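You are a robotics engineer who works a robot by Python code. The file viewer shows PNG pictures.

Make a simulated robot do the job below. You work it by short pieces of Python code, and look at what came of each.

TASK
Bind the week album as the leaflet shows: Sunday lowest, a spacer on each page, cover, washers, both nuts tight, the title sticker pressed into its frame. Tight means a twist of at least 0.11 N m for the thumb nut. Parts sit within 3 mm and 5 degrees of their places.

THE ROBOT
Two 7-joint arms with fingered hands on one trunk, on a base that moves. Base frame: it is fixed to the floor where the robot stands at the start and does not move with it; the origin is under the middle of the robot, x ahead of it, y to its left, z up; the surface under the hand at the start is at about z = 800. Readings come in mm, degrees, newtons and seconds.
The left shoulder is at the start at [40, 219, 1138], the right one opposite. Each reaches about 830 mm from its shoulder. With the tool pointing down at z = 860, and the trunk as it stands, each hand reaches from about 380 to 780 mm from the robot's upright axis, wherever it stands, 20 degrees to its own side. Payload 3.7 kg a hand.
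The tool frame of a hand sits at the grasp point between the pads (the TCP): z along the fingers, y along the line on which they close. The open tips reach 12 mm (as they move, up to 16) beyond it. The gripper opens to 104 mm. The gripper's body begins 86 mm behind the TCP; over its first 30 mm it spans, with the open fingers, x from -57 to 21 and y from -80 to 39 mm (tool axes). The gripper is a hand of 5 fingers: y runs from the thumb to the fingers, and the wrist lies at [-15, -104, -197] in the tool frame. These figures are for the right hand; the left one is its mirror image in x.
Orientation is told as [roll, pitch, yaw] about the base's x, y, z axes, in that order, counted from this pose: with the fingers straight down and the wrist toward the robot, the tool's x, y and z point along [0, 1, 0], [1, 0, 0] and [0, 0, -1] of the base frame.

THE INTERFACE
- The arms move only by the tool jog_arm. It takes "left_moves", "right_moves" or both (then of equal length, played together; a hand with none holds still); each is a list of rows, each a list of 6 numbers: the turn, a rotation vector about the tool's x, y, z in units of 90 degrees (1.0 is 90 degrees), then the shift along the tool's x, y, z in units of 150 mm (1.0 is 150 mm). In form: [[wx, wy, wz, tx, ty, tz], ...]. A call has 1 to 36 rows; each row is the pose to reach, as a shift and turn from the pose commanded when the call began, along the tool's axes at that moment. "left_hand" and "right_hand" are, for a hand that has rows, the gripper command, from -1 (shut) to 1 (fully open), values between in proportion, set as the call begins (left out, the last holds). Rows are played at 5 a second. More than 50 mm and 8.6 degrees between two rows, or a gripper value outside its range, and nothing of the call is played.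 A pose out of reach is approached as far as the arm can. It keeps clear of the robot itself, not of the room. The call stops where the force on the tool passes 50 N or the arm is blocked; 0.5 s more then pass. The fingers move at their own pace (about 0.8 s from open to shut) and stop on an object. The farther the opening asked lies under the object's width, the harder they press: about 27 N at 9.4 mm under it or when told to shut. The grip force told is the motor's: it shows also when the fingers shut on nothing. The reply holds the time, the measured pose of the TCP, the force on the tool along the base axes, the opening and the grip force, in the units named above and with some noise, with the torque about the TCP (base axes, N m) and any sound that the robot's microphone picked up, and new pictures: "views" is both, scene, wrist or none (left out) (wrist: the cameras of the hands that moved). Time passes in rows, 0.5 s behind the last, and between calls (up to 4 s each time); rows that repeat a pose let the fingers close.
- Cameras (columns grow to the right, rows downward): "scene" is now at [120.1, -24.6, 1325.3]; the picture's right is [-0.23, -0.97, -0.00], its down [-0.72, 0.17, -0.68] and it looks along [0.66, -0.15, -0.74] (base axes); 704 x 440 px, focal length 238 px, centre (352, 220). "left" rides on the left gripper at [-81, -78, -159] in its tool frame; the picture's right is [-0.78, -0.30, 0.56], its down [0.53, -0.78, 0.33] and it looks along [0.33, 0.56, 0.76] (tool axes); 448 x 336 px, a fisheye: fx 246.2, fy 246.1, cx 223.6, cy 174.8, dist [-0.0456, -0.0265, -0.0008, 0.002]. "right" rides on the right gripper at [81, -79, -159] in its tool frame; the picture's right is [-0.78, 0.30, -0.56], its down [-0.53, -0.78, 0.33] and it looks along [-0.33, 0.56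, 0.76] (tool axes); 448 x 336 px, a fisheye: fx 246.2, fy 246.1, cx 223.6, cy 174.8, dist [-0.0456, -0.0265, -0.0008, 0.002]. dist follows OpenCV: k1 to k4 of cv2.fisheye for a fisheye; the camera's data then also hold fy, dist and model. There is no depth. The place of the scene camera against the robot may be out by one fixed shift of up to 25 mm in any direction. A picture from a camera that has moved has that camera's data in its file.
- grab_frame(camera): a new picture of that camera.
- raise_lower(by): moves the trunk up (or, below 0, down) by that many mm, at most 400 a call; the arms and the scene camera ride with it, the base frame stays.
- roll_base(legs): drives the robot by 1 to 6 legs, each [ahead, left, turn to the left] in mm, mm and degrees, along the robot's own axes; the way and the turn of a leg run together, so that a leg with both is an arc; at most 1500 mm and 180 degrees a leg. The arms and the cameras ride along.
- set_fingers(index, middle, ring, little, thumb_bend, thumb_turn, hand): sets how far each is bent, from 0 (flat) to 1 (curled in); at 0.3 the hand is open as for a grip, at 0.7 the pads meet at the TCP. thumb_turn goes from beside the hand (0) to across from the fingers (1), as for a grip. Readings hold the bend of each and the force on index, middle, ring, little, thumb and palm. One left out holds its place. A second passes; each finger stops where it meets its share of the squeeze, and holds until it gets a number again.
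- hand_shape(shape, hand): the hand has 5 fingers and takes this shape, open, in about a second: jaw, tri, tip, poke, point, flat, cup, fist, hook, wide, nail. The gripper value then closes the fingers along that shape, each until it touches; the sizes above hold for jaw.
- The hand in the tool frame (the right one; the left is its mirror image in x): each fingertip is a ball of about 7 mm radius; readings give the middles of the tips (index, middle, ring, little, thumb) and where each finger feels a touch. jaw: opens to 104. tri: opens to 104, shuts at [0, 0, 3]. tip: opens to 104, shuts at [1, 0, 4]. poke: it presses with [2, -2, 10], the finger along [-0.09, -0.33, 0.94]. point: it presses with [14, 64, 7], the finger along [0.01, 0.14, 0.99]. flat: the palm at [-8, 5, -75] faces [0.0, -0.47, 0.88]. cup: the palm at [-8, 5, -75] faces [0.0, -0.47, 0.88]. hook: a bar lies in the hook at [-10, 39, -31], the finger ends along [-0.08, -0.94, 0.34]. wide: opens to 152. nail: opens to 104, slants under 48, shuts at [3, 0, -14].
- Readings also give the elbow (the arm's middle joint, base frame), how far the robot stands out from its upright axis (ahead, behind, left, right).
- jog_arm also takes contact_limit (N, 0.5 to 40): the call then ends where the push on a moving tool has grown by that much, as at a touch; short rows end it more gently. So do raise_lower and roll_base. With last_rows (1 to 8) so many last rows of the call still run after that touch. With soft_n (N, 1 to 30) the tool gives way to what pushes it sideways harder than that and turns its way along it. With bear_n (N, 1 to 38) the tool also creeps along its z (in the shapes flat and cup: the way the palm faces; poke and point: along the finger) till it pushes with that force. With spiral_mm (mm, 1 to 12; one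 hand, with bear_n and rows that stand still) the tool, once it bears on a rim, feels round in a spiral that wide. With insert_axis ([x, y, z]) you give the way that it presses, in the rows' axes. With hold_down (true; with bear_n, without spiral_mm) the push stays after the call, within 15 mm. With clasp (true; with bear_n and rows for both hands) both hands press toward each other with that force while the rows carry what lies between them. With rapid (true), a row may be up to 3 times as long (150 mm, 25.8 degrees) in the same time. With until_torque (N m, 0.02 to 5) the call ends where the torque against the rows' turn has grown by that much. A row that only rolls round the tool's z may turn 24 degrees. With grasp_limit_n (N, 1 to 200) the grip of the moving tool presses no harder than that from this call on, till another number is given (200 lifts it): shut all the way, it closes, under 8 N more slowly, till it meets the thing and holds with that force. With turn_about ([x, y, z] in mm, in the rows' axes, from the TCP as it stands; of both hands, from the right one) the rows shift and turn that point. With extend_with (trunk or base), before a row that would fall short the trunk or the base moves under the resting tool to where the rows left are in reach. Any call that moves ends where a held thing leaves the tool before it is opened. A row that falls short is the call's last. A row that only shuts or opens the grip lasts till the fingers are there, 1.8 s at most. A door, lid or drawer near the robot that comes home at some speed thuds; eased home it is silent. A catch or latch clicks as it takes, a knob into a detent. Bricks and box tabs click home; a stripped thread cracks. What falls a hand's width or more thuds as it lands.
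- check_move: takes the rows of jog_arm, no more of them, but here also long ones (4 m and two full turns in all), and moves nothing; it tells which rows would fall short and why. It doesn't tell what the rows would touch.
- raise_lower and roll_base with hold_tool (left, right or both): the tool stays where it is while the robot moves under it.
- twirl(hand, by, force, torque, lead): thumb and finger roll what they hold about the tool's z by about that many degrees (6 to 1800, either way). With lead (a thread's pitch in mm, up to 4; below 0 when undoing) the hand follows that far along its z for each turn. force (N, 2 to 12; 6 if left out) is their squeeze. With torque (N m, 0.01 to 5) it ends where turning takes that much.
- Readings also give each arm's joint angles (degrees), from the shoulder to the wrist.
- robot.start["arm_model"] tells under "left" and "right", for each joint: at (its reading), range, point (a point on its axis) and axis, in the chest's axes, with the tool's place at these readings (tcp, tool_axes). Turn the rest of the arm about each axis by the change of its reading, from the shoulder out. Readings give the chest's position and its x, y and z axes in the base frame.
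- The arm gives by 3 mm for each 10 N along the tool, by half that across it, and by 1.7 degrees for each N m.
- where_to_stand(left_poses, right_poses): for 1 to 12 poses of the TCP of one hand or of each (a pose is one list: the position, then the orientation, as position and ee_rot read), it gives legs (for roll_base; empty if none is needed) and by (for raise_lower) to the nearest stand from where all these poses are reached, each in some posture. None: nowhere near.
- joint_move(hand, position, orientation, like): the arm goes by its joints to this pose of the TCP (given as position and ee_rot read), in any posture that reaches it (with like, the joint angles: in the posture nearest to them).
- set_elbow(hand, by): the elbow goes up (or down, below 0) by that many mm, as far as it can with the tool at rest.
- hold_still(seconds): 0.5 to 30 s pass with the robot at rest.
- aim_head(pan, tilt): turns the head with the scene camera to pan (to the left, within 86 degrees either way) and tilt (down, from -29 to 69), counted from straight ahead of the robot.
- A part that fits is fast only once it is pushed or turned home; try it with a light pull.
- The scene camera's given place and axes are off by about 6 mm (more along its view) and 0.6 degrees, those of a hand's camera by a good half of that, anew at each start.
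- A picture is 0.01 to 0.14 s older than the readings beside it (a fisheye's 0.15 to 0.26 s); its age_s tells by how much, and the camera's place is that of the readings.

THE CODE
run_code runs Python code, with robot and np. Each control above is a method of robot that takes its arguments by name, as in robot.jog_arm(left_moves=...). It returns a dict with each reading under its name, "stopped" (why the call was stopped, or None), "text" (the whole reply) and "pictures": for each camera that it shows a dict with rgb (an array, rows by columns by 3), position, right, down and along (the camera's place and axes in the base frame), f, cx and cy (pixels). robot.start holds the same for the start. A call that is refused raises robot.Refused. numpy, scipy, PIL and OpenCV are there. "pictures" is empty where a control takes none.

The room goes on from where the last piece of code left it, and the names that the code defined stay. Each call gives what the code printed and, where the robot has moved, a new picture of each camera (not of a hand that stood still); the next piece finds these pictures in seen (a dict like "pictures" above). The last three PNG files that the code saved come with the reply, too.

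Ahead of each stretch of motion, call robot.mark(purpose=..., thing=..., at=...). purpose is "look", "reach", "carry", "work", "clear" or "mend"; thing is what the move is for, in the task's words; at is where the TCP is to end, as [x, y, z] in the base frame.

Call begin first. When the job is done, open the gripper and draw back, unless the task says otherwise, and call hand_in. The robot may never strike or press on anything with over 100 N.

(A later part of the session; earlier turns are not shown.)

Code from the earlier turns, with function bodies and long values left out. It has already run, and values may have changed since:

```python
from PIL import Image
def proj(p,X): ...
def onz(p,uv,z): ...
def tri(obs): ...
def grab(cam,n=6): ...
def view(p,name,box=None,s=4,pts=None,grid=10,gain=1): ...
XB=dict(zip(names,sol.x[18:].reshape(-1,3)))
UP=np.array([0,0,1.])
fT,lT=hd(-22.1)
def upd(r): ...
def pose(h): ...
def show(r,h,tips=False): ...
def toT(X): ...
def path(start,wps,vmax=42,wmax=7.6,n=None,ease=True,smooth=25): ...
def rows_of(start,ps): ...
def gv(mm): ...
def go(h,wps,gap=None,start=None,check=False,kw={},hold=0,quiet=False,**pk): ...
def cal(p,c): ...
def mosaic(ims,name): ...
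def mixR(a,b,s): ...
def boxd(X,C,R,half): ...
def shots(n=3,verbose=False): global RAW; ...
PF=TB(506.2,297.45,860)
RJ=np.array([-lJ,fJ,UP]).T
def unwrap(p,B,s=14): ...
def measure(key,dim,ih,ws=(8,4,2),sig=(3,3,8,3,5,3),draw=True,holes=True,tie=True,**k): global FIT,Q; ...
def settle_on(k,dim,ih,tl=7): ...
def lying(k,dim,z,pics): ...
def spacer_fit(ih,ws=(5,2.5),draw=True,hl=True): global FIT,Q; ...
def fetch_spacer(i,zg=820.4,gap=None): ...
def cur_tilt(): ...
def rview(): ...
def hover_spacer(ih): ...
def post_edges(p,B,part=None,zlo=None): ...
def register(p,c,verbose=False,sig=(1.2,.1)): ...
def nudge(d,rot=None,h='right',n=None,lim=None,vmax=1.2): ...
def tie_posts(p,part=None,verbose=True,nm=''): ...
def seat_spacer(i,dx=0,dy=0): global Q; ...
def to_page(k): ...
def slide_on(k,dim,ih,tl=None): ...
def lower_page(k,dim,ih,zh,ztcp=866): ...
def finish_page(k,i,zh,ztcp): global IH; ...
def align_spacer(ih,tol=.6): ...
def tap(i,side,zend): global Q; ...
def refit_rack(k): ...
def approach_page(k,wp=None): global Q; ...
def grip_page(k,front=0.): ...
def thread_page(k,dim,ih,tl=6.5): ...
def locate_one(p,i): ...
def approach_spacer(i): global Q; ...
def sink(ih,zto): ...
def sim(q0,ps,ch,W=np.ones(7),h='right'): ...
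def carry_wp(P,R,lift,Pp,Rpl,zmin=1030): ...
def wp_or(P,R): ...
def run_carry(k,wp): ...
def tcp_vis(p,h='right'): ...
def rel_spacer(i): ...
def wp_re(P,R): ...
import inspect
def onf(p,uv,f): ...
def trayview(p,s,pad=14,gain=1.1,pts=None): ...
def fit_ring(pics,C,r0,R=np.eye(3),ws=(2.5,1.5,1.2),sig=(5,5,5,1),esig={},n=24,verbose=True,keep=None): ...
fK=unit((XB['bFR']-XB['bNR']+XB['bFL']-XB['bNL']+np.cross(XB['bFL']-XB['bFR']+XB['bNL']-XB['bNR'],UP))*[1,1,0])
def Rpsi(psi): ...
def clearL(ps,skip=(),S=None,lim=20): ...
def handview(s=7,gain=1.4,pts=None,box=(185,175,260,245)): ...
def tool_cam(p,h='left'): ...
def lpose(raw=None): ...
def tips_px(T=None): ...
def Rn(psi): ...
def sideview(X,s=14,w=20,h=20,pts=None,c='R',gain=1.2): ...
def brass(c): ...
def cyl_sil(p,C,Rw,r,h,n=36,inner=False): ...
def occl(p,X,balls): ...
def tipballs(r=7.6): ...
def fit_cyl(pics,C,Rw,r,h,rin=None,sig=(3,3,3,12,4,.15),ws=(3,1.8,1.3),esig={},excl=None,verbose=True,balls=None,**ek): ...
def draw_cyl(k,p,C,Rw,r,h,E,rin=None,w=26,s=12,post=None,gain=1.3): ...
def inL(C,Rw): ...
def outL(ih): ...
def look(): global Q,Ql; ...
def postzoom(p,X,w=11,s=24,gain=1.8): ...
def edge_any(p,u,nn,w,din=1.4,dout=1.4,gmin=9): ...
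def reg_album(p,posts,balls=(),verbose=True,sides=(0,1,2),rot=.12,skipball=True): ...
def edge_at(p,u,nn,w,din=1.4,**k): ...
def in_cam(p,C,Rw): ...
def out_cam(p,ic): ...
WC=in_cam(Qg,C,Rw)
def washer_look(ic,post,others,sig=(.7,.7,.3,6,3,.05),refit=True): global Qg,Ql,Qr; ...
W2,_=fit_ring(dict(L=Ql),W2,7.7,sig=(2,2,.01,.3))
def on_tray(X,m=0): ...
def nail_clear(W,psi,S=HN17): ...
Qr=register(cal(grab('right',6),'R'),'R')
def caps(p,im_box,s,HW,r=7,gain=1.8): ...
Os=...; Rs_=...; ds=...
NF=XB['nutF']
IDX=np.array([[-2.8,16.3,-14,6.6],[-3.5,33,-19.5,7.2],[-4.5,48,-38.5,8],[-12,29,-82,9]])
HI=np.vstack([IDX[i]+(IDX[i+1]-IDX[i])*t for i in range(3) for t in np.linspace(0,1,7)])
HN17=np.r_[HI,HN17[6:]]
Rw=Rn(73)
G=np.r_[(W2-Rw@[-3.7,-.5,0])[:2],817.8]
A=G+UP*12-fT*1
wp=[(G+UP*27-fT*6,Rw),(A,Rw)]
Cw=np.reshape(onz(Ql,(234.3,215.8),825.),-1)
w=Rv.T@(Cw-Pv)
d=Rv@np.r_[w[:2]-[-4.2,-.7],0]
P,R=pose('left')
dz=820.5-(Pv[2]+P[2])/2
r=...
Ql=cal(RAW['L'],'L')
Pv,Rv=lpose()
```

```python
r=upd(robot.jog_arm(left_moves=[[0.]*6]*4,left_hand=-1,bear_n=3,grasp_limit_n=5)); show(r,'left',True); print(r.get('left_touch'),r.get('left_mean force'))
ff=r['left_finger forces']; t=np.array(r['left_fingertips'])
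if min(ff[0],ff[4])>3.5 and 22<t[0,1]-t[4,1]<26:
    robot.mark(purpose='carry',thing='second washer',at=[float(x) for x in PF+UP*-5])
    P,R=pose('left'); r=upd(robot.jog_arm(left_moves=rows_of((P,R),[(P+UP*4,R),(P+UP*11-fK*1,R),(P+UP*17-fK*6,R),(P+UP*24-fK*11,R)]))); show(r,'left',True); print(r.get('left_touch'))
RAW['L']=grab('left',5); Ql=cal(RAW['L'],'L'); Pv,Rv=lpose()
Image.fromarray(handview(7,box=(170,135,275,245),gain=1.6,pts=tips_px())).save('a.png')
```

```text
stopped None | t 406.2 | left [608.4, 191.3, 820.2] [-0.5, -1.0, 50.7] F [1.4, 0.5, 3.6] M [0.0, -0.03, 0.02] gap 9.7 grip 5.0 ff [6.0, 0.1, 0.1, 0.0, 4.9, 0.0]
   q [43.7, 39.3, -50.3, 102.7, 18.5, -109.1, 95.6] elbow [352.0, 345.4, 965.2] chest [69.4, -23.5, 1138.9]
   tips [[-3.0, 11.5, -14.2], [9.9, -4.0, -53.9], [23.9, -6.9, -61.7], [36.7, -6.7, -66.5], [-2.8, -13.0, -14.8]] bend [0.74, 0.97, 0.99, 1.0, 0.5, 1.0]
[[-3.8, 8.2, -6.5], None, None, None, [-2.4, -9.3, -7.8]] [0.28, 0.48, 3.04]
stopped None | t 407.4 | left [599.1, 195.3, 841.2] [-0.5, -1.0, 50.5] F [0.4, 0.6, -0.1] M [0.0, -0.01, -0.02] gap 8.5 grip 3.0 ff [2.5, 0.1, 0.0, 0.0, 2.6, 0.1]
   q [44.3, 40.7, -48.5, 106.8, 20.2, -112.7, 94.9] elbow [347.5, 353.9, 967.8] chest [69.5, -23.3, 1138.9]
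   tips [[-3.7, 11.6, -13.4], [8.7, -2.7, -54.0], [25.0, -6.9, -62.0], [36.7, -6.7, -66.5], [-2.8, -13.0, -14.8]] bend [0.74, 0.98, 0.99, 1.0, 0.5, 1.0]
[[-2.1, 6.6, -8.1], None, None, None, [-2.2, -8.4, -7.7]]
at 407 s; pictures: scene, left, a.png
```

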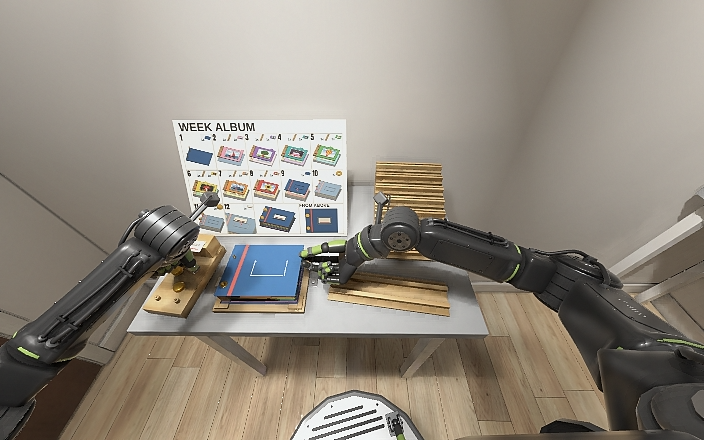

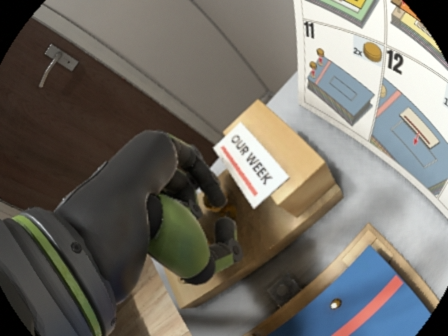

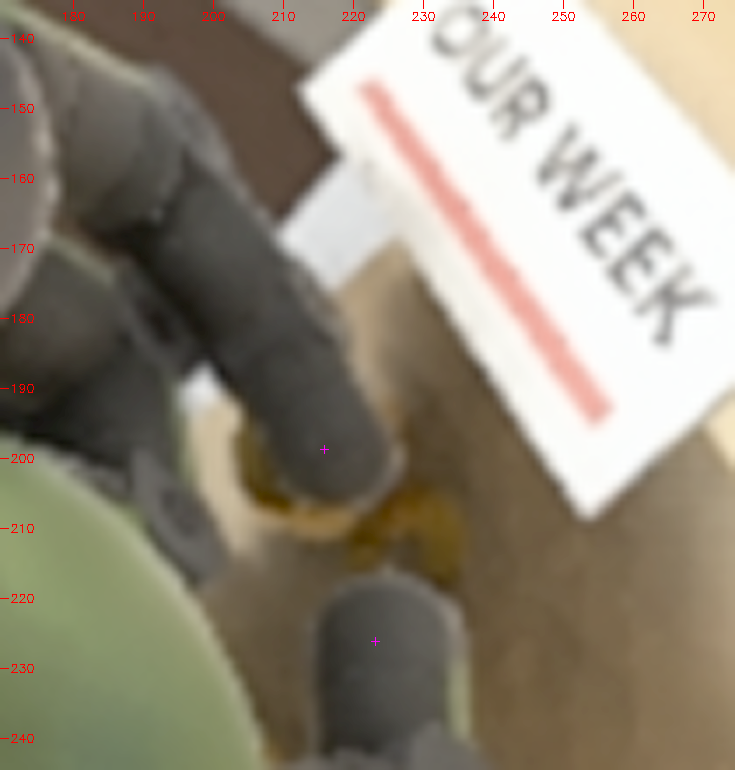

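```python
P,R=pose('left'); Rt=Rn(4); WIN=np.array([-4.,-1.,-7.6]); B=PF+UP*19-Rt@WIN
wp=[(P+UP*28-fK*3-lT*4,mixR(R,Rt,.1)),(B+UP*10+lT*48-fT*14,mixR(R,Rt,.7)),(B+UP*4,Rt),(B,Rt)]
print(clearL(path((P,R),wp,vmax=26,smooth=12),S=HN17))
r=go('left',wp,vmax=26,smooth=12); print(r['left_fingertips'],r.get('left_touch'))
RAW['L']=grab('left',6); Ql=cal(RAW['L'],'L'); Qr=register(cal(grab('right',6),'R'),'R')
Qg=reg_album(Ql,[],balls=tipballs()); Pv,Rv=lpose(); pb=proj(Qg,PF-UP*3)[0]
C=Pv+Rv@[-4.3,-1.5,-7.6]+Qg['position']-Ql['position']
C,Rw,E=fit_cyl(dict(L=Qg,R=Qr),C,np.eye(3),7.8,1.6,rin=3,sig=(2,2,1,8,3,.15),ws=(2.5,1.5,1.2),esig=dict(R=.6),excl=lambda k,u:k=='L' and np.linalg.norm(u-pb)<6); print('vs post',RJ.T@(C-PF))
mosaic([draw_cyl('L',Qg,C,Rw,7.8,1.6,E,3,post=PF,w=20,s=16,gain=1.7),draw_cyl('R',Qr,C,Rw,7.8,1.6,E,w=18,s=18,post=PF,gain=1.5)],'a.png')
```

```text
{'sticker': (14.6, 0, 8), 'PF': (19.8, 10, 36)}
stopped None | t 410.1 | left [583.8, 88.3, 870.0] [-0.4, -0.3, -17.8] F [-0.3, 0.1, 0.7] M [-0.01, 0.03, 0.0] gap 8.4 grip 3.4 ff [2.6, 0.0, 0.0, 0.0, 2.5, 0.1]
   q [47.3, 47.2, -50.8, 115.8, 40.5, -78.9, 44.9] elbow [342.8, 381.3, 996.2] chest [68.9, -24.3, 1140.4]
[[-3.7, 11.6, -13.4], [8.3, -3.4, -54.3], [25.0, -6.9, -62.0], [36.7, -6.7, -66.5], [-2.8, -13.0, -14.8]] [[-1.9, 6.4, -7.0], None, None, None, [-2.4, -8.7, -7.3]]
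reg: cam shift [ 0.27  0.35 -0.66] rot [-0.02 -0.01 -0.01] cover [-0.01 -0.01 -0.03] 52 0.13 0 []
in tool [-5.71 -1.26 -5.48] normal in tool [ 0.    0.02 -1.  ] tilt 0.9 r 7.58 {'L': (31, 0.46), 'R': (35, 0.38)}
vs post [ 1.67 -0.49 17.32]
at 410 s; pictures: scene, left, a.png
```

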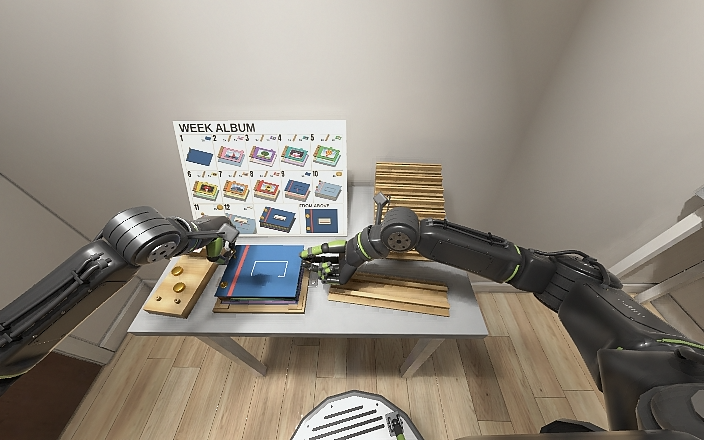

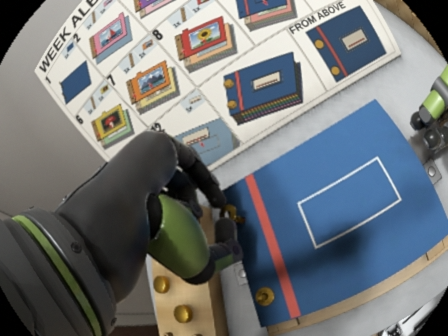

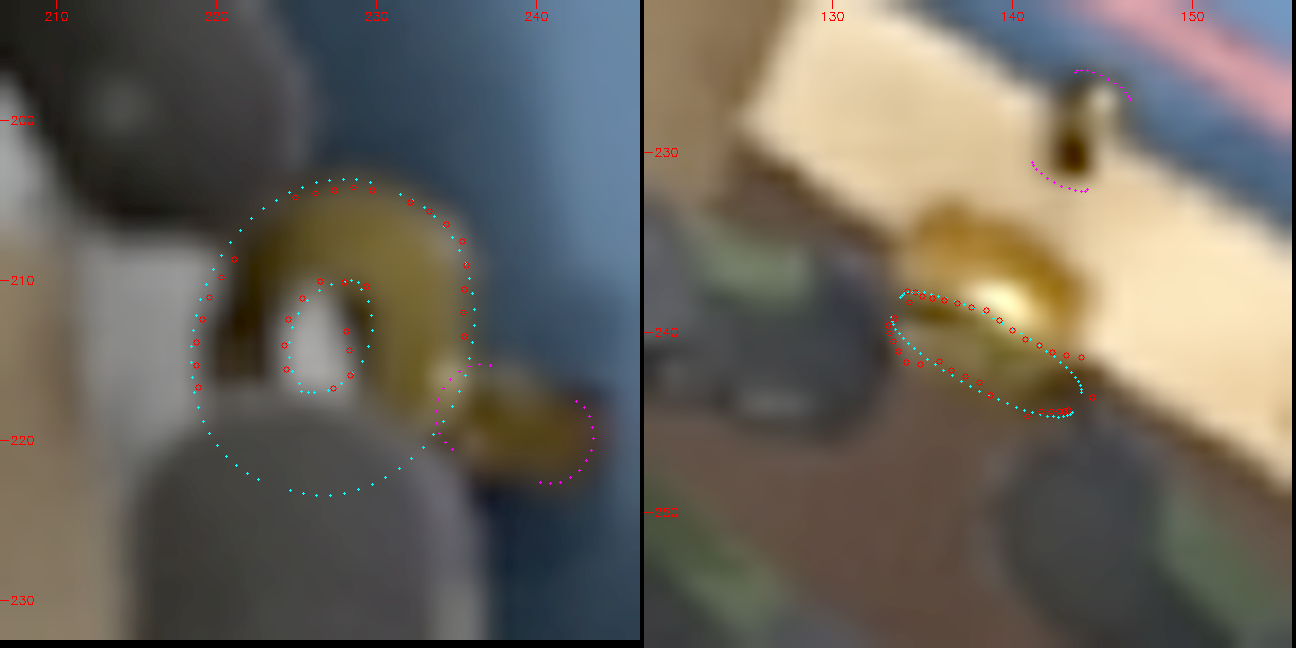

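```python
WC2=in_cam(Qg,C,Rw); print(WC[0],WC2[0]); e=RJ.T@(C-PF)
r=nudge([[-e[0],-e[1],-8],[-e[0],-e[1],3.6-e[2]]],h='left',vmax=3.2); print(r.get('left_touch'))
exec(inspect.getsource(washer_look).replace('8,1.6','7.55,1.6'))
_,e=washer_look(WC2,PF,[])
```

```text
[  3.48  31.04 189.88] [  3.22  30.58 191.26]
stopped None | t 411.3 | left [584.6, 90.9, 856.6] [-0.3, -0.3, -17.6] F [0.9, 0.4, 0.2] M [0.02, -0.01, -0.01] gap 8.4 grip 2.8 ff [2.5, 0.0, 0.0, 0.1, 2.5, 0.0]
   q [45.7, 47.6, -51.2, 114.9, 39.2, -76.7, 44.7] elbow [340.5, 385.8, 992.3] chest [68.9, -24.3, 1140.4]
[[-1.8, 5.9, -7.3], None, None, None, [-1.7, -8.5, -8.1]]
reg: cam shift [-0.29  0.6   1.74] rot [ 0.01 -0.03 -0.  ] cover [ 0.01 -0.02 -0.01] 49 0.12 0 []
as last held vs post [-0.87 -0.34  4.95]
in tool [-5.24 -1.27 -7.9 ] normal in tool [ 0.03  0.05 -1.  ] tilt 3.4 r 7.56 {'L': (31, 0.29)}
refit vs post (right,far,up) [-0.76 -0.74  4.9 ]
at 411 s; pictures: scene, left, a.png
```

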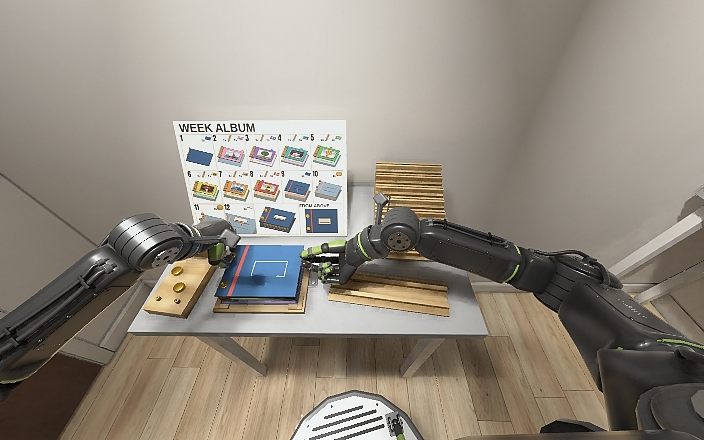

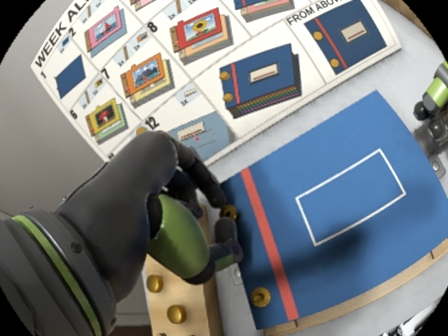

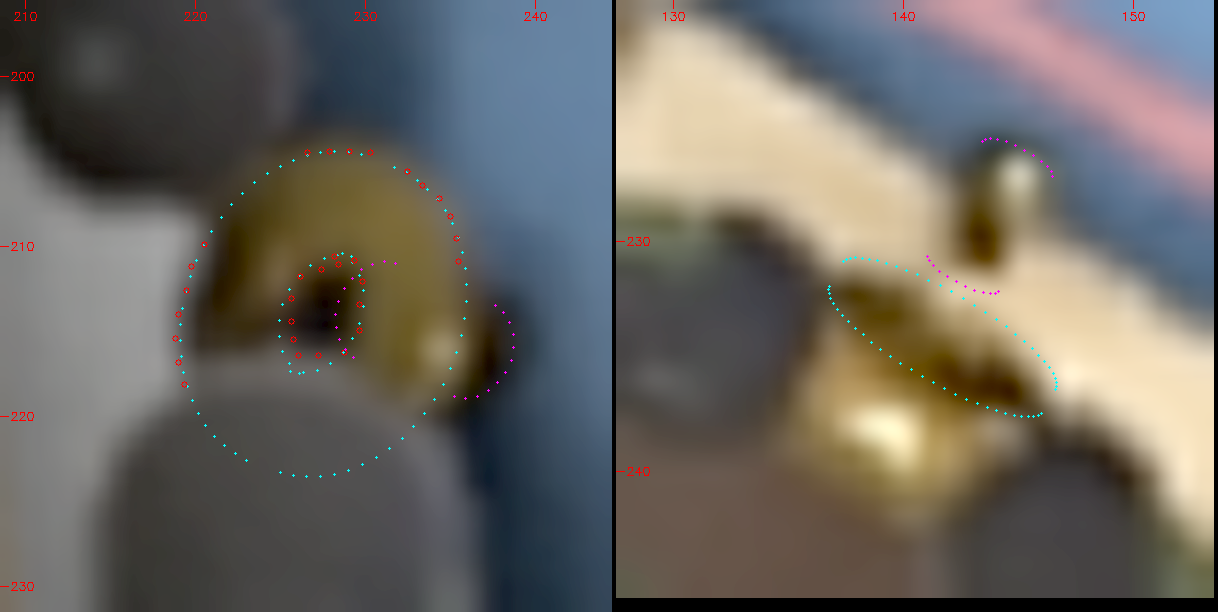

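```python
WC2=(_[0]*(190.2/_[0][2]),_[1]); C,Rw=out_cam(Qg,WC2); e=RJ.T@(C-PF); print(e)
r=nudge([[-e[0],-e[1],-1.2],[-e[0],-e[1],2.6-e[2]]],h='left',vmax=1.6); print(r.get('left_touch'))
_,e=washer_look(WC2,PF,[])
```

```text
[-0.4  -1.08  5.59]
stopped None | t 412.4 | left [586.8, 90.4, 854.2] [-0.3, -0.3, -17.6] F [-0.2, -0.2, 0.1] M [-0.03, 0.0, 0.02] gap 8.4 grip 3.0 ff [2.3, 0.0, 0.0, 0.0, 2.7, 0.0]
   q [45.5, 47.3, -51.3, 114.4, 38.9, -76.3, 44.6] elbow [337.5, 384.2, 990.7] chest [68.9, -24.3, 1140.4]
[[-2.7, 5.8, -6.8], None, None, None, [-2.6, -8.8, -8.7]]
reg: cam shift [ 0.99 -0.44  0.39] rot [-0.02  0.01 -0.02] cover [-0.04  0.02 -0.04] 49 0.12 0 []
as last held vs post [-0.09 -0.32  1.5 ]
in tool [-6.7  -2.83 -7.14] normal in tool [ 0.04  0.06 -1.  ] tilt 3.8 r 7.55 {'L': (25, 0.41)}
refit vs post (right,far,up) [-0.24 -0.29  1.51]
at 412 s; pictures: scene, left, a.png
```

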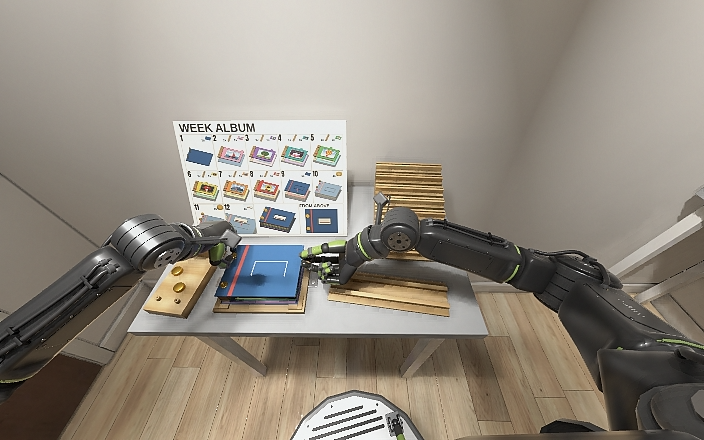

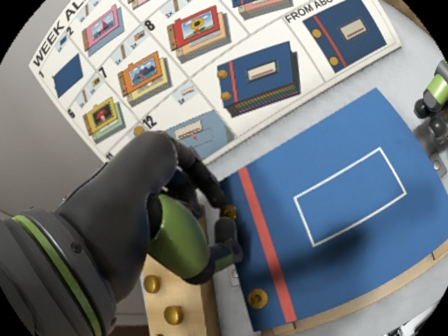

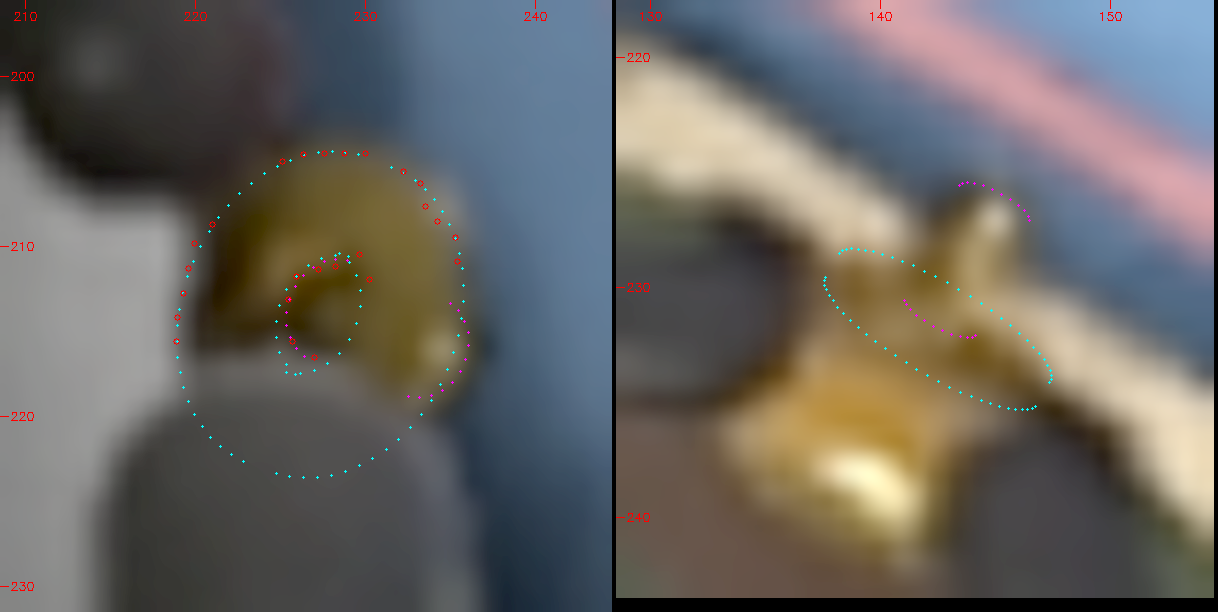

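```python
r=nudge([[.25,.2,-.5],[.25,.2,-3.8]],h='left',vmax=1.0,lim=2); print(r.get('left_touch'),r['left_fingertips'])
_,e=washer_look(WC2,PF,[],refit=False)
```

```text
stopped None | t 413.5 | left [585.0, 90.9, 850.5] [-0.2, -0.3, -17.6] F [0.3, 0.0, -0.7] M [0.0, -0.02, 0.01] gap 8.3 grip 3.1 ff [2.6, 0.0, 0.0, 0.0, 2.5, 0.1]
   q [45.1, 47.2, -51.5, 114.3, 38.3, -76.0, 44.7] elbow [337.4, 384.9, 989.9] chest [68.9, -24.4, 1140.4]
[[-1.5, 6.7, -6.8], None, None, None, [-3.2, -8.5, -7.6]] [[-3.7, 11.6, -13.4], [8.3, -3.4, -54.3], [25.0, -6.9, -62.0], [36.7, -6.7, -66.5], [-2.8, -13.0, -14.8]]
reg: cam shift [0.2  0.86 0.8 ] rot [-0.   -0.02 -0.04] cover [-0.01 -0.03 -0.08] 48 0.12 0 []
as last held vs post [ 0.02  0.44 -2.01]
at 414 s; pictures: scene, left, a.png
```

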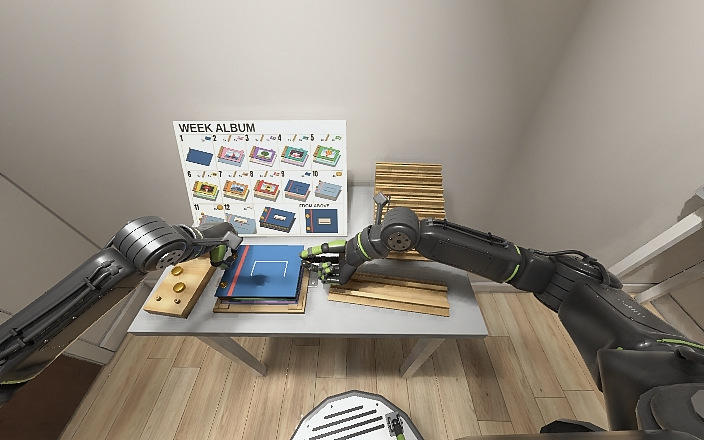

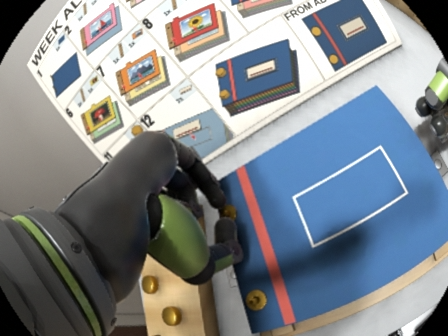

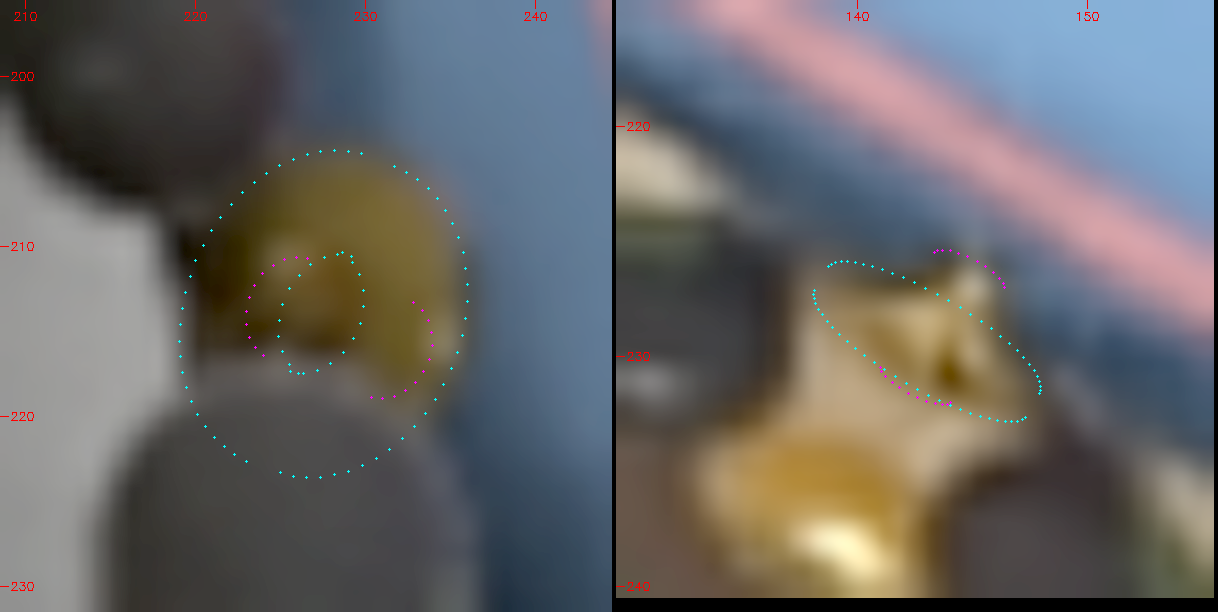

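```python
r=nudge([[0,-.2,-3.9]],h='left',vmax=1.9,lim=2.5)
P,R=pose('left'); robot.mark(purpose='clear',thing='second washer',at=[float(x) for x in P+UP*17])
r=upd(robot.jog_arm(left_moves=rows_of((P,R),[(P,R)]*2+[(P+UP*6,R),(P+UP*17,R)]),left_hand=gv(32))); show(r,'left',True)
RAW['L']=grab('left',4); Ql=cal(RAW['L'],'L'); Qr=register(cal(grab('right',4),'R'),'R'); Qg=reg_album(Ql,[],balls=tipballs())
C=PF-UP*6.7
mosaic([draw_cyl('L',Qg,C,np.eye(3),7.55,1.6,[],None,post=PF,w=24,s=13,gain=1.5),draw_cyl('R',Qr,C,np.eye(3),7.55,1.6,[],w=15,s=20,post=PF,gain=1.3)],'a.png')
view(Qg,'b.png',(120,255,210,336),8,grid=10,gain=1.3,pts=proj(Qg,[XB['nutF'],XB['nutN']]));
HN32=HN17.copy(); HN32[:21,1]+=np.linspace(7,0,21); HN32[21+15,1]-=7; HN32[21+16,1]-=5; print(HN32[[0,7,14,36,37]])
for psi in (-20,-10,0,10,20,30): Rw=Rn(psi); print(psi,clearL([(np.r_[(XB['nutN']-Rw@[-3,-.5,0])[:2],818.5],Rw)],S=HN32,skip=('nutN',)),[round(float(np.min(np.linalg.norm(((HN32[[36,37,21,27],:3]@Rw.T+XB['nutN']-Rw@[-3,-.5,0])-XB[k])[:,:2],axis=1))),1) for k in ('pegL','pegR')])
```

```text
stopped None | t 414.5 | left [585.9, 89.4, 847.0] [-0.2, -0.4, -17.8] F [-0.4, -0.7, 0.6] M [0.0, -0.01, -0.02] gap 8.3 grip 2.7 ff [2.6, 0.0, 0.0, 0.1, 2.4, 0.0]
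   q [44.6, 47.1, -51.7, 114.0, 37.9, -75.4, 44.7] elbow [337.9, 382.0, 989.9] chest [69.0, -24.3, 1140.4]
stopped None | t 416.3 | left [584.4, 90.1, 863.6] [-0.2, -0.4, -17.8] F [-0.2, 0.5, -0.1] M [0.03, 0.01, 0.0] gap 32.5 grip 0.2 ff [0.1, 0.1, 0.1, 0.0, 0.1, 0.0]
   q [47.2, 47.7, -52.0, 115.1, 40.0, -77.2, 45.2] elbow [339.8, 384.4, 997.6] chest [68.9, -24.4, 1140.5]
   tips [[-1.7, 23.8, -13.8], [9.3, -4.3, -48.0], [25.2, -6.8, -54.9], [36.6, -8.5, -61.9], [-2.1, -24.0, -13.8]] bend [0.7, 0.93, 0.95, 0.96, 0.5, 1.0]
reg: cam shift [ 0.23  0.34 -2.31] rot [-0.01  0.01  0.02] cover [-0.01 -0.01  0.01] 52 0.17 0 []
[[ -2.8   23.3  -14.     6.6 ]
 [ -3.5   37.55 -19.5    7.2 ]
 [ -4.5   50.1  -38.5    8.  ]
 [ -2.   -22.5  -16.     8.  ]
 [ -3.   -44.   -22.    10.  ]]
-20 {'sticker': (18.4, 0, 13), 'nutF': (13.5, 0, 22)} [26.4, 21.4]
-10 {'sticker': (17.2, 0, 13), 'nutF': (11.2, 0, 23)} [31.0, 17.6]
0 {'sticker': (17.3, 0, 13), 'nutF': (10.0, 0, 6)} [34.8, 14.0]
10 {'sticker': (18.8, 0, 13), 'nutF': (4.6, 0, 6)} [33.2, 11.2]
20 {'nutF': (1.0, 0, 6)} [31.1, 9.7]
30 {'nutF': (0.0, 0, 6)} [29.4, 10.4]
at 416 s; pictures: scene, left, a.png, b.png
```

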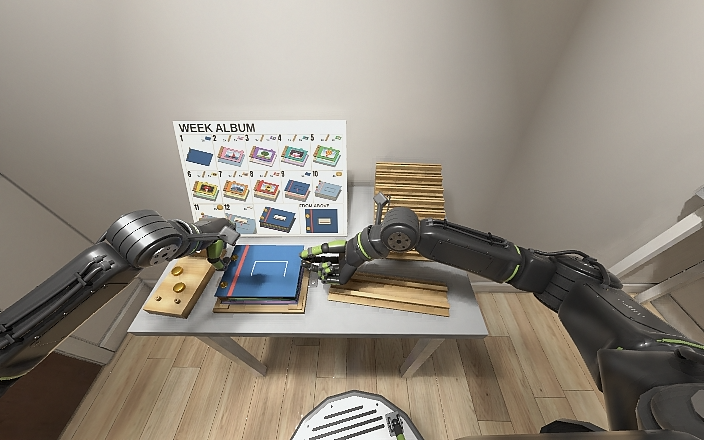

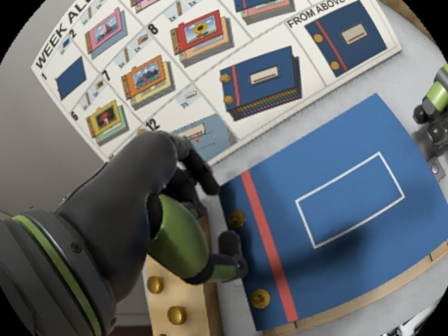

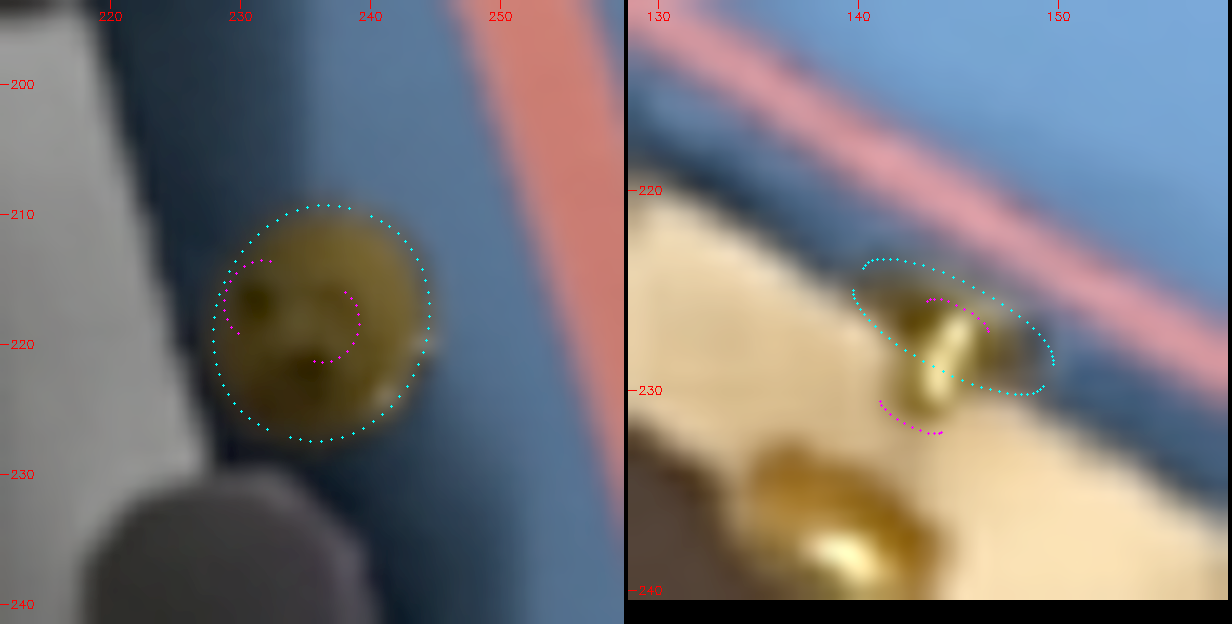

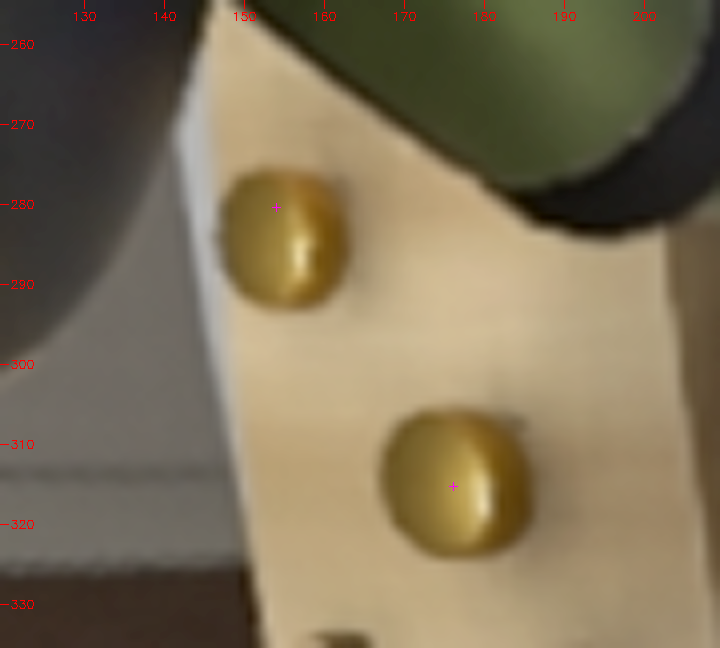

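```python
XB['nutF']=np.reshape(onz(Qg,(153.2,283.8),832.),-1); print(toT(XB['nutF']))
P,R=pose('left'); Rw=Rn(-8); G=np.r_[(XB['nutN']-Rw@[-3,-.5,0])[:2],818.5]; A=G+UP*15
wp=[(P+UP*6+lT*25-fT*15,R),(A+UP*28-lT*15+fT*5,Rw),(A,Rw)]; print(clearL(path((P,R),wp,vmax=26,smooth=12),S=HN32))
robot.mark(purpose='reach',thing='first thumb nut',at=[float(x) for x in G])
r=go('left',wp,vmax=26,smooth=12)
Q=shots(4,verbose=True); Ql=cal(RAW['L'],'L'); Pv,Rv=lpose()
C,Rw_,E=fit_cyl(dict(L=Ql),np.r_[XB['nutN'][:2],824.],np.eye(3),11,8.3,sig=(2,2,.01,.01,.01,.5),ws=(3,2,1.3)); print(toT(C))
mosaic([draw_cyl('L',Ql,C,Rw_,11,8.3,E,w=30,s=11,gain=1.4),draw_cyl('R',Q['R'],C,Rw_,11,8.3,E,w=16,s=20,gain=1.3)],'a.png')
```

```text
[482.99 436.09 832.  ]
{'album': (20.0, 0, 0), 'block': (15.5, 3, 6), 'sticker': (12.6, 3, 6), 'nutN': (12.1, 7, 36)}
stopped None | t 418.9 | left [564.1, 215.4, 834.2] [0.4, -0.9, -30.0] F [0.6, 0.6, 0.2] M [-0.02, 0.03, 0.02] gap 32.5 grip 0.1 ff [0.1, 0.1, 0.0, 0.0, 0.0, 0.0]
   q [34.9, 71.9, -47.2, 113.6, 60.3, -50.0, 18.8] elbow [254.3, 471.3, 1056.7] chest [69.7, -24.7, 1140.6]
reg R 22 [('JC3', [2.9, 2.4])] [ 0.32 -0.68 -0.08  0.06  0.05  0.03] 0.04
reg L 14 [] [-0.74  0.63  0.16 -0.02 -0.05 -0.02] 0.04
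reg S 89 [] [-0.06 -0.18 -0.12 -0.03 -0.01  0.01] 0.02
in tool [-2.33  0.78 11.09] normal in tool [ 0.01  0.01 -1.  ] tilt 0.0 r 11.06 {'L': (37, 0.29)}
[441.66 408.66 824.02]
at 419 s; pictures: scene, left, a.png
```

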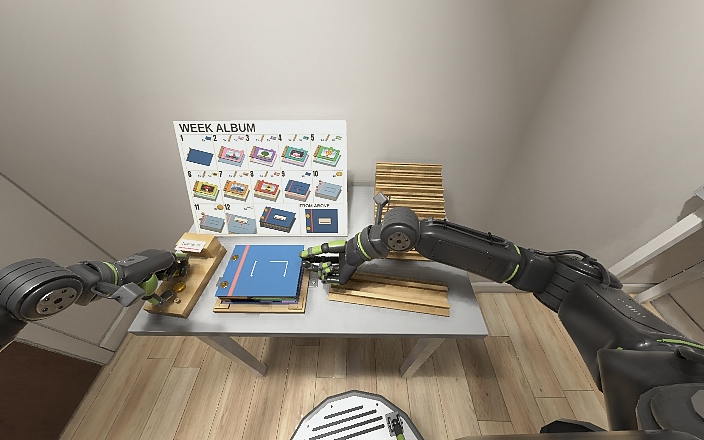

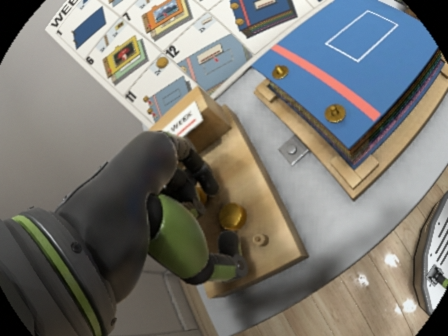

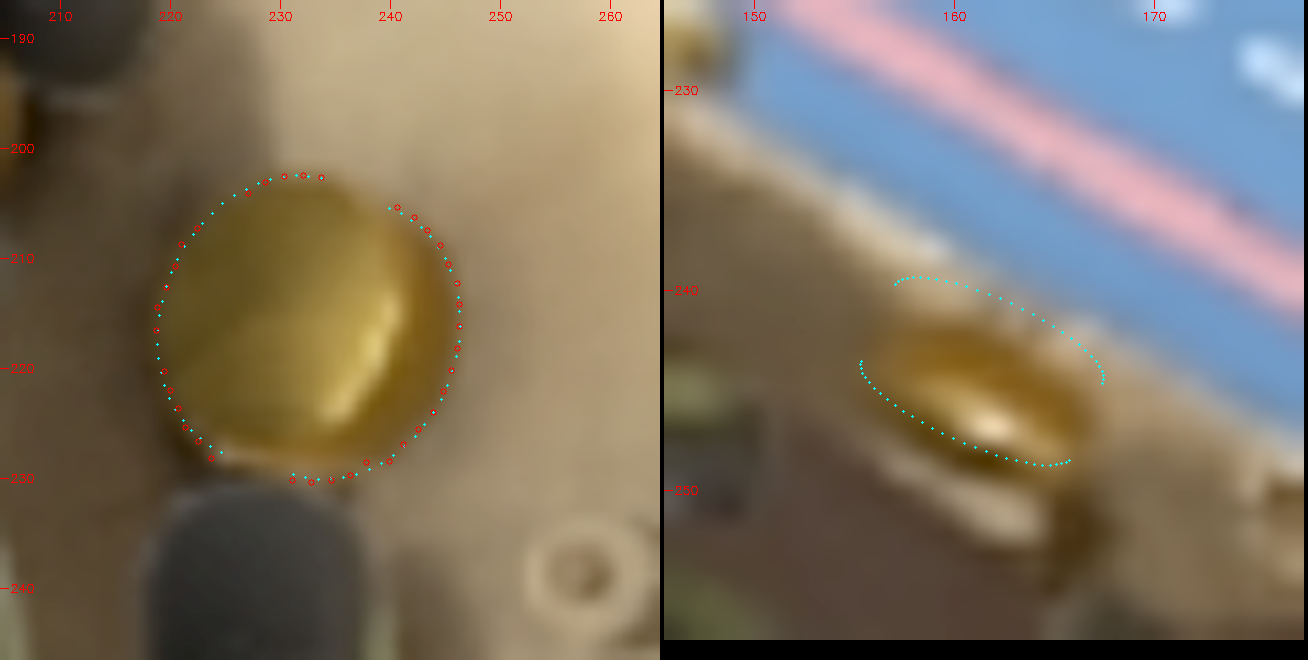

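```python
for h in (6,7,8,9):
    C,Rw_,E=fit_cyl(dict(L=Q['L'],R=Q['R'],S=Q['S']),np.r_[XB['nutN'][:2],830-h/2],np.eye(3),11,h,sig=(2,2,2,.01,.01,.5),ws=(2.5,1.8,1.3),esig=dict(R=.5,S=.7)); print(h,toT(C))
h=8; C,Rw_,E=fit_cyl(dict(L=Q['L'],R=Q['R'],S=Q['S']),np.r_[XB['nutN'][:2],830-h/2],np.eye(3),11,h,sig=(2,2,2,.01,.01,.5),ws=(2.5,1.8,1.3),esig=dict(R=.5,S=.7))
mosaic([draw_cyl('L',Q['L'],C,Rw_,11,h,E,w=22,s=11,gain=1.4),draw_cyl('R',Q['R'],C,Rw_,11,h,E,w=13,s=18,gain=1.3),draw_cyl('S',Q['S'],C,Rw_,11,h,E,w=11,s=20,gain=1.3)],'a.png')
# the leaflet's own drawing of the nut
Rl=cal(grab('right',4),'R'); Image.fromarray(view(Q['S'],None,(190,200,260,240),16,grid=0)).save('b.png')
```

```text
in tool [-1.68  0.06  8.8 ] normal in tool [ 0.01  0.01 -1.  ] tilt 0.0 r 11.41 {'L': (33, 0.29), 'R': (39, 0.28), 'S': (39, 0.32)}
6 [441.01 409.4  826.31]
in tool [-2.19 -0.3   8.33] normal in tool [ 0.01  0.01 -1.  ] tilt 0.0 r 11.16 {'L': (33, 0.27), 'R': (39, 0.55), 'S': (39, 0.3)}
7 [440.58 408.94 826.76]
in tool [-2.55 -0.64  8.13] normal in tool [ 0.01  0.01 -1.  ] tilt 0.0 r 10.89 {'L': (35, 0.27), 'R': (36, 0.46), 'S': (38, 0.25)}
8 [440.19 408.63 826.96]
in tool [-2.75 -0.74  8.37] normal in tool [ 0.01  0.01 -1.  ] tilt 0.0 r 10.58 {'L': (35, 0.38), 'R': (38, 0.25), 'S': (39, 0.35)}
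9 [440.06 408.45 826.72]
in tool [-2.55 -0.64  8.13] normal in tool [ 0.01  0.01 -1.  ] tilt 0.0 r 10.89 {'L': (35, 0.27), 'R': (36, 0.46), 'S': (38, 0.25)}
at 419 s; pictures: a.png, b.png
```

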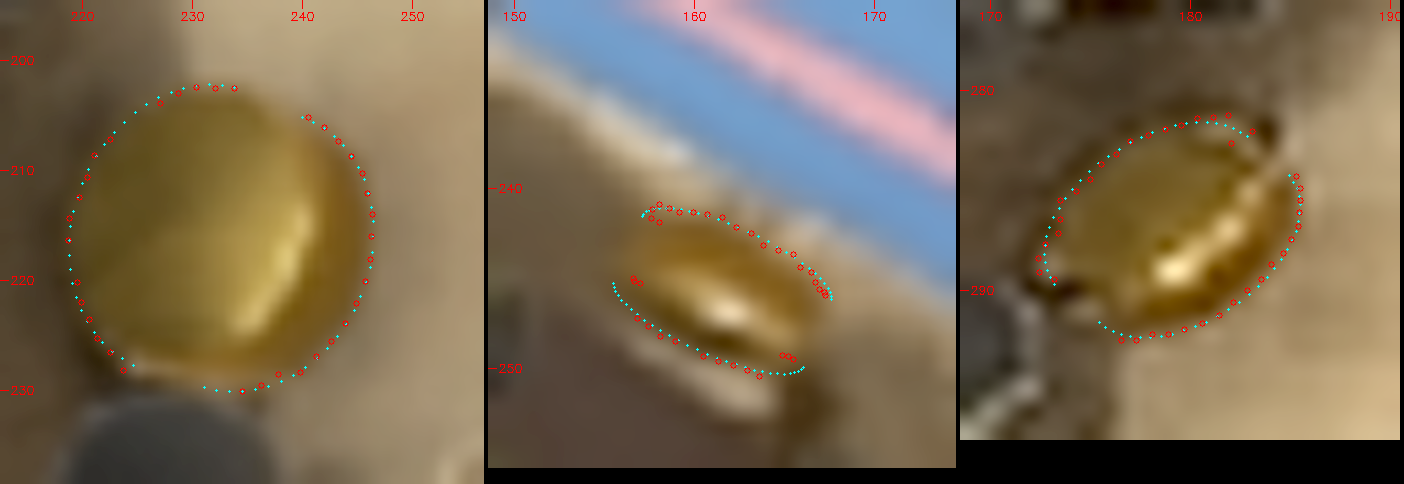

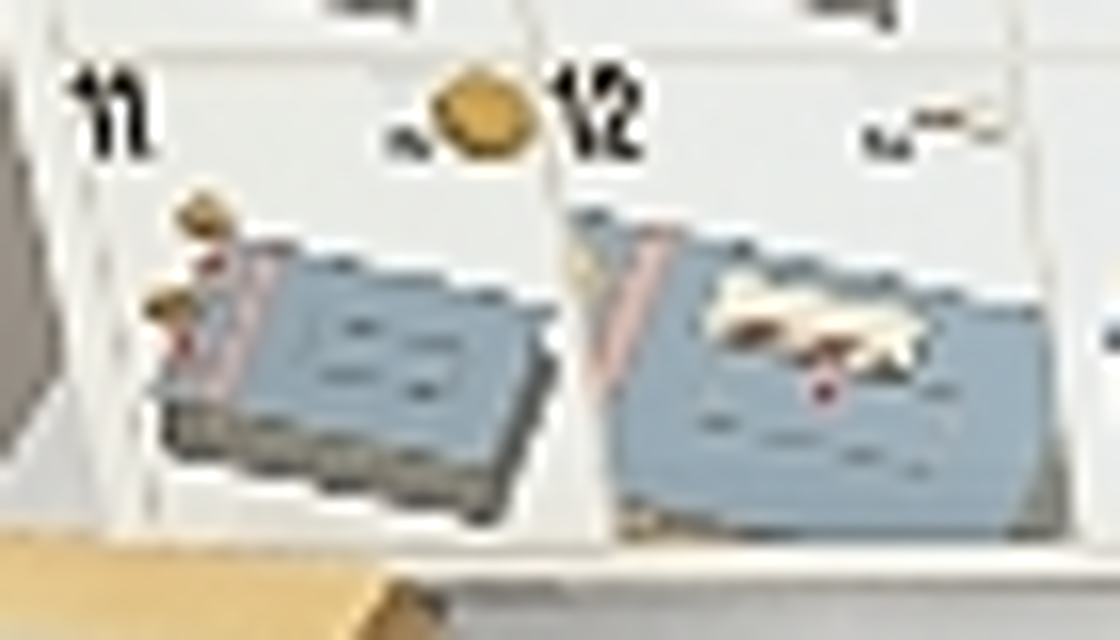

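```python
w=Rv.T@(C-Q['L']['position']+Ql['position']-Pv); print(w)
d=Rv@np.r_[w[:2]-[-3.1,-.3],0]; P,R=pose('left'); dz=818.7-(Pv[2]+P[2])/2
r=go('left',[(P+d+UP*dz*.4,R),(P+d+UP*dz,R)],vmax=4.5,smooth=1,kw=dict(contact_limit=2.5)); print(r.get('left_touch'))
r=upd(robot.jog_arm(left_moves=[[0.]*6]*3,left_hand=-1,grasp_limit_n=8)); show(r,'left',True); print(r.get('left_touch'))
Q=shots(3); Ql=cal(RAW['L'],'L'); Pv,Rv=lpose()
mosaic([handview(8,gain=1.5,pts=tips_px()),sideview(C+UP*5,s=14,w=22,h=20)],'a.png')
```

```text
[-3.51 -0.45  8.21]
stopped None | t 420.4 | left [565.0, 214.0, 819.1] [0.4, -0.9, -30.0] F [-0.9, 1.1, 0.8] M [-0.01, 0.01, -0.02] gap 33.0 grip 0.1 ff [0.0, 0.1, 0.0, 0.1, 1.6, 0.0]
   q [33.3, 71.1, -47.9, 112.5, 58.3, -48.1, 19.1] elbow [255.4, 465.1, 1052.8] chest [69.6, -24.7, 1140.6]
[None, None, None, None, [-1.2, -25.4, -6.3]]
stopped None | t 421.7 | left [563.8, 213.0, 817.1] [0.2, -0.7, -30.0] F [0.6, -0.6, 0.4] M [0.0, -0.01, -0.01] gap 18.0 grip 8.6 ff [6.8, 0.1, 0.0, 0.0, 6.2, 0.1]
   q [33.3, 71.0, -47.9, 112.5, 58.3, -48.1, 19.1] elbow [255.4, 465.1, 1052.8] chest [69.6, -24.7, 1140.6]
   tips [[-3.4, 15.1, -14.1], [7.9, -4.2, -51.5], [25.4, -7.6, -58.6], [35.8, -7.9, -65.1], [-2.4, -16.6, -16.0]] bend [0.73, 0.95, 0.97, 0.99, 0.5, 1.0]
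[[-2.9, 11.0, -15.0], None, None, None, [-3.2, -12.7, -16.2]]
at 422 s; pictures: scene, left, a.png
```

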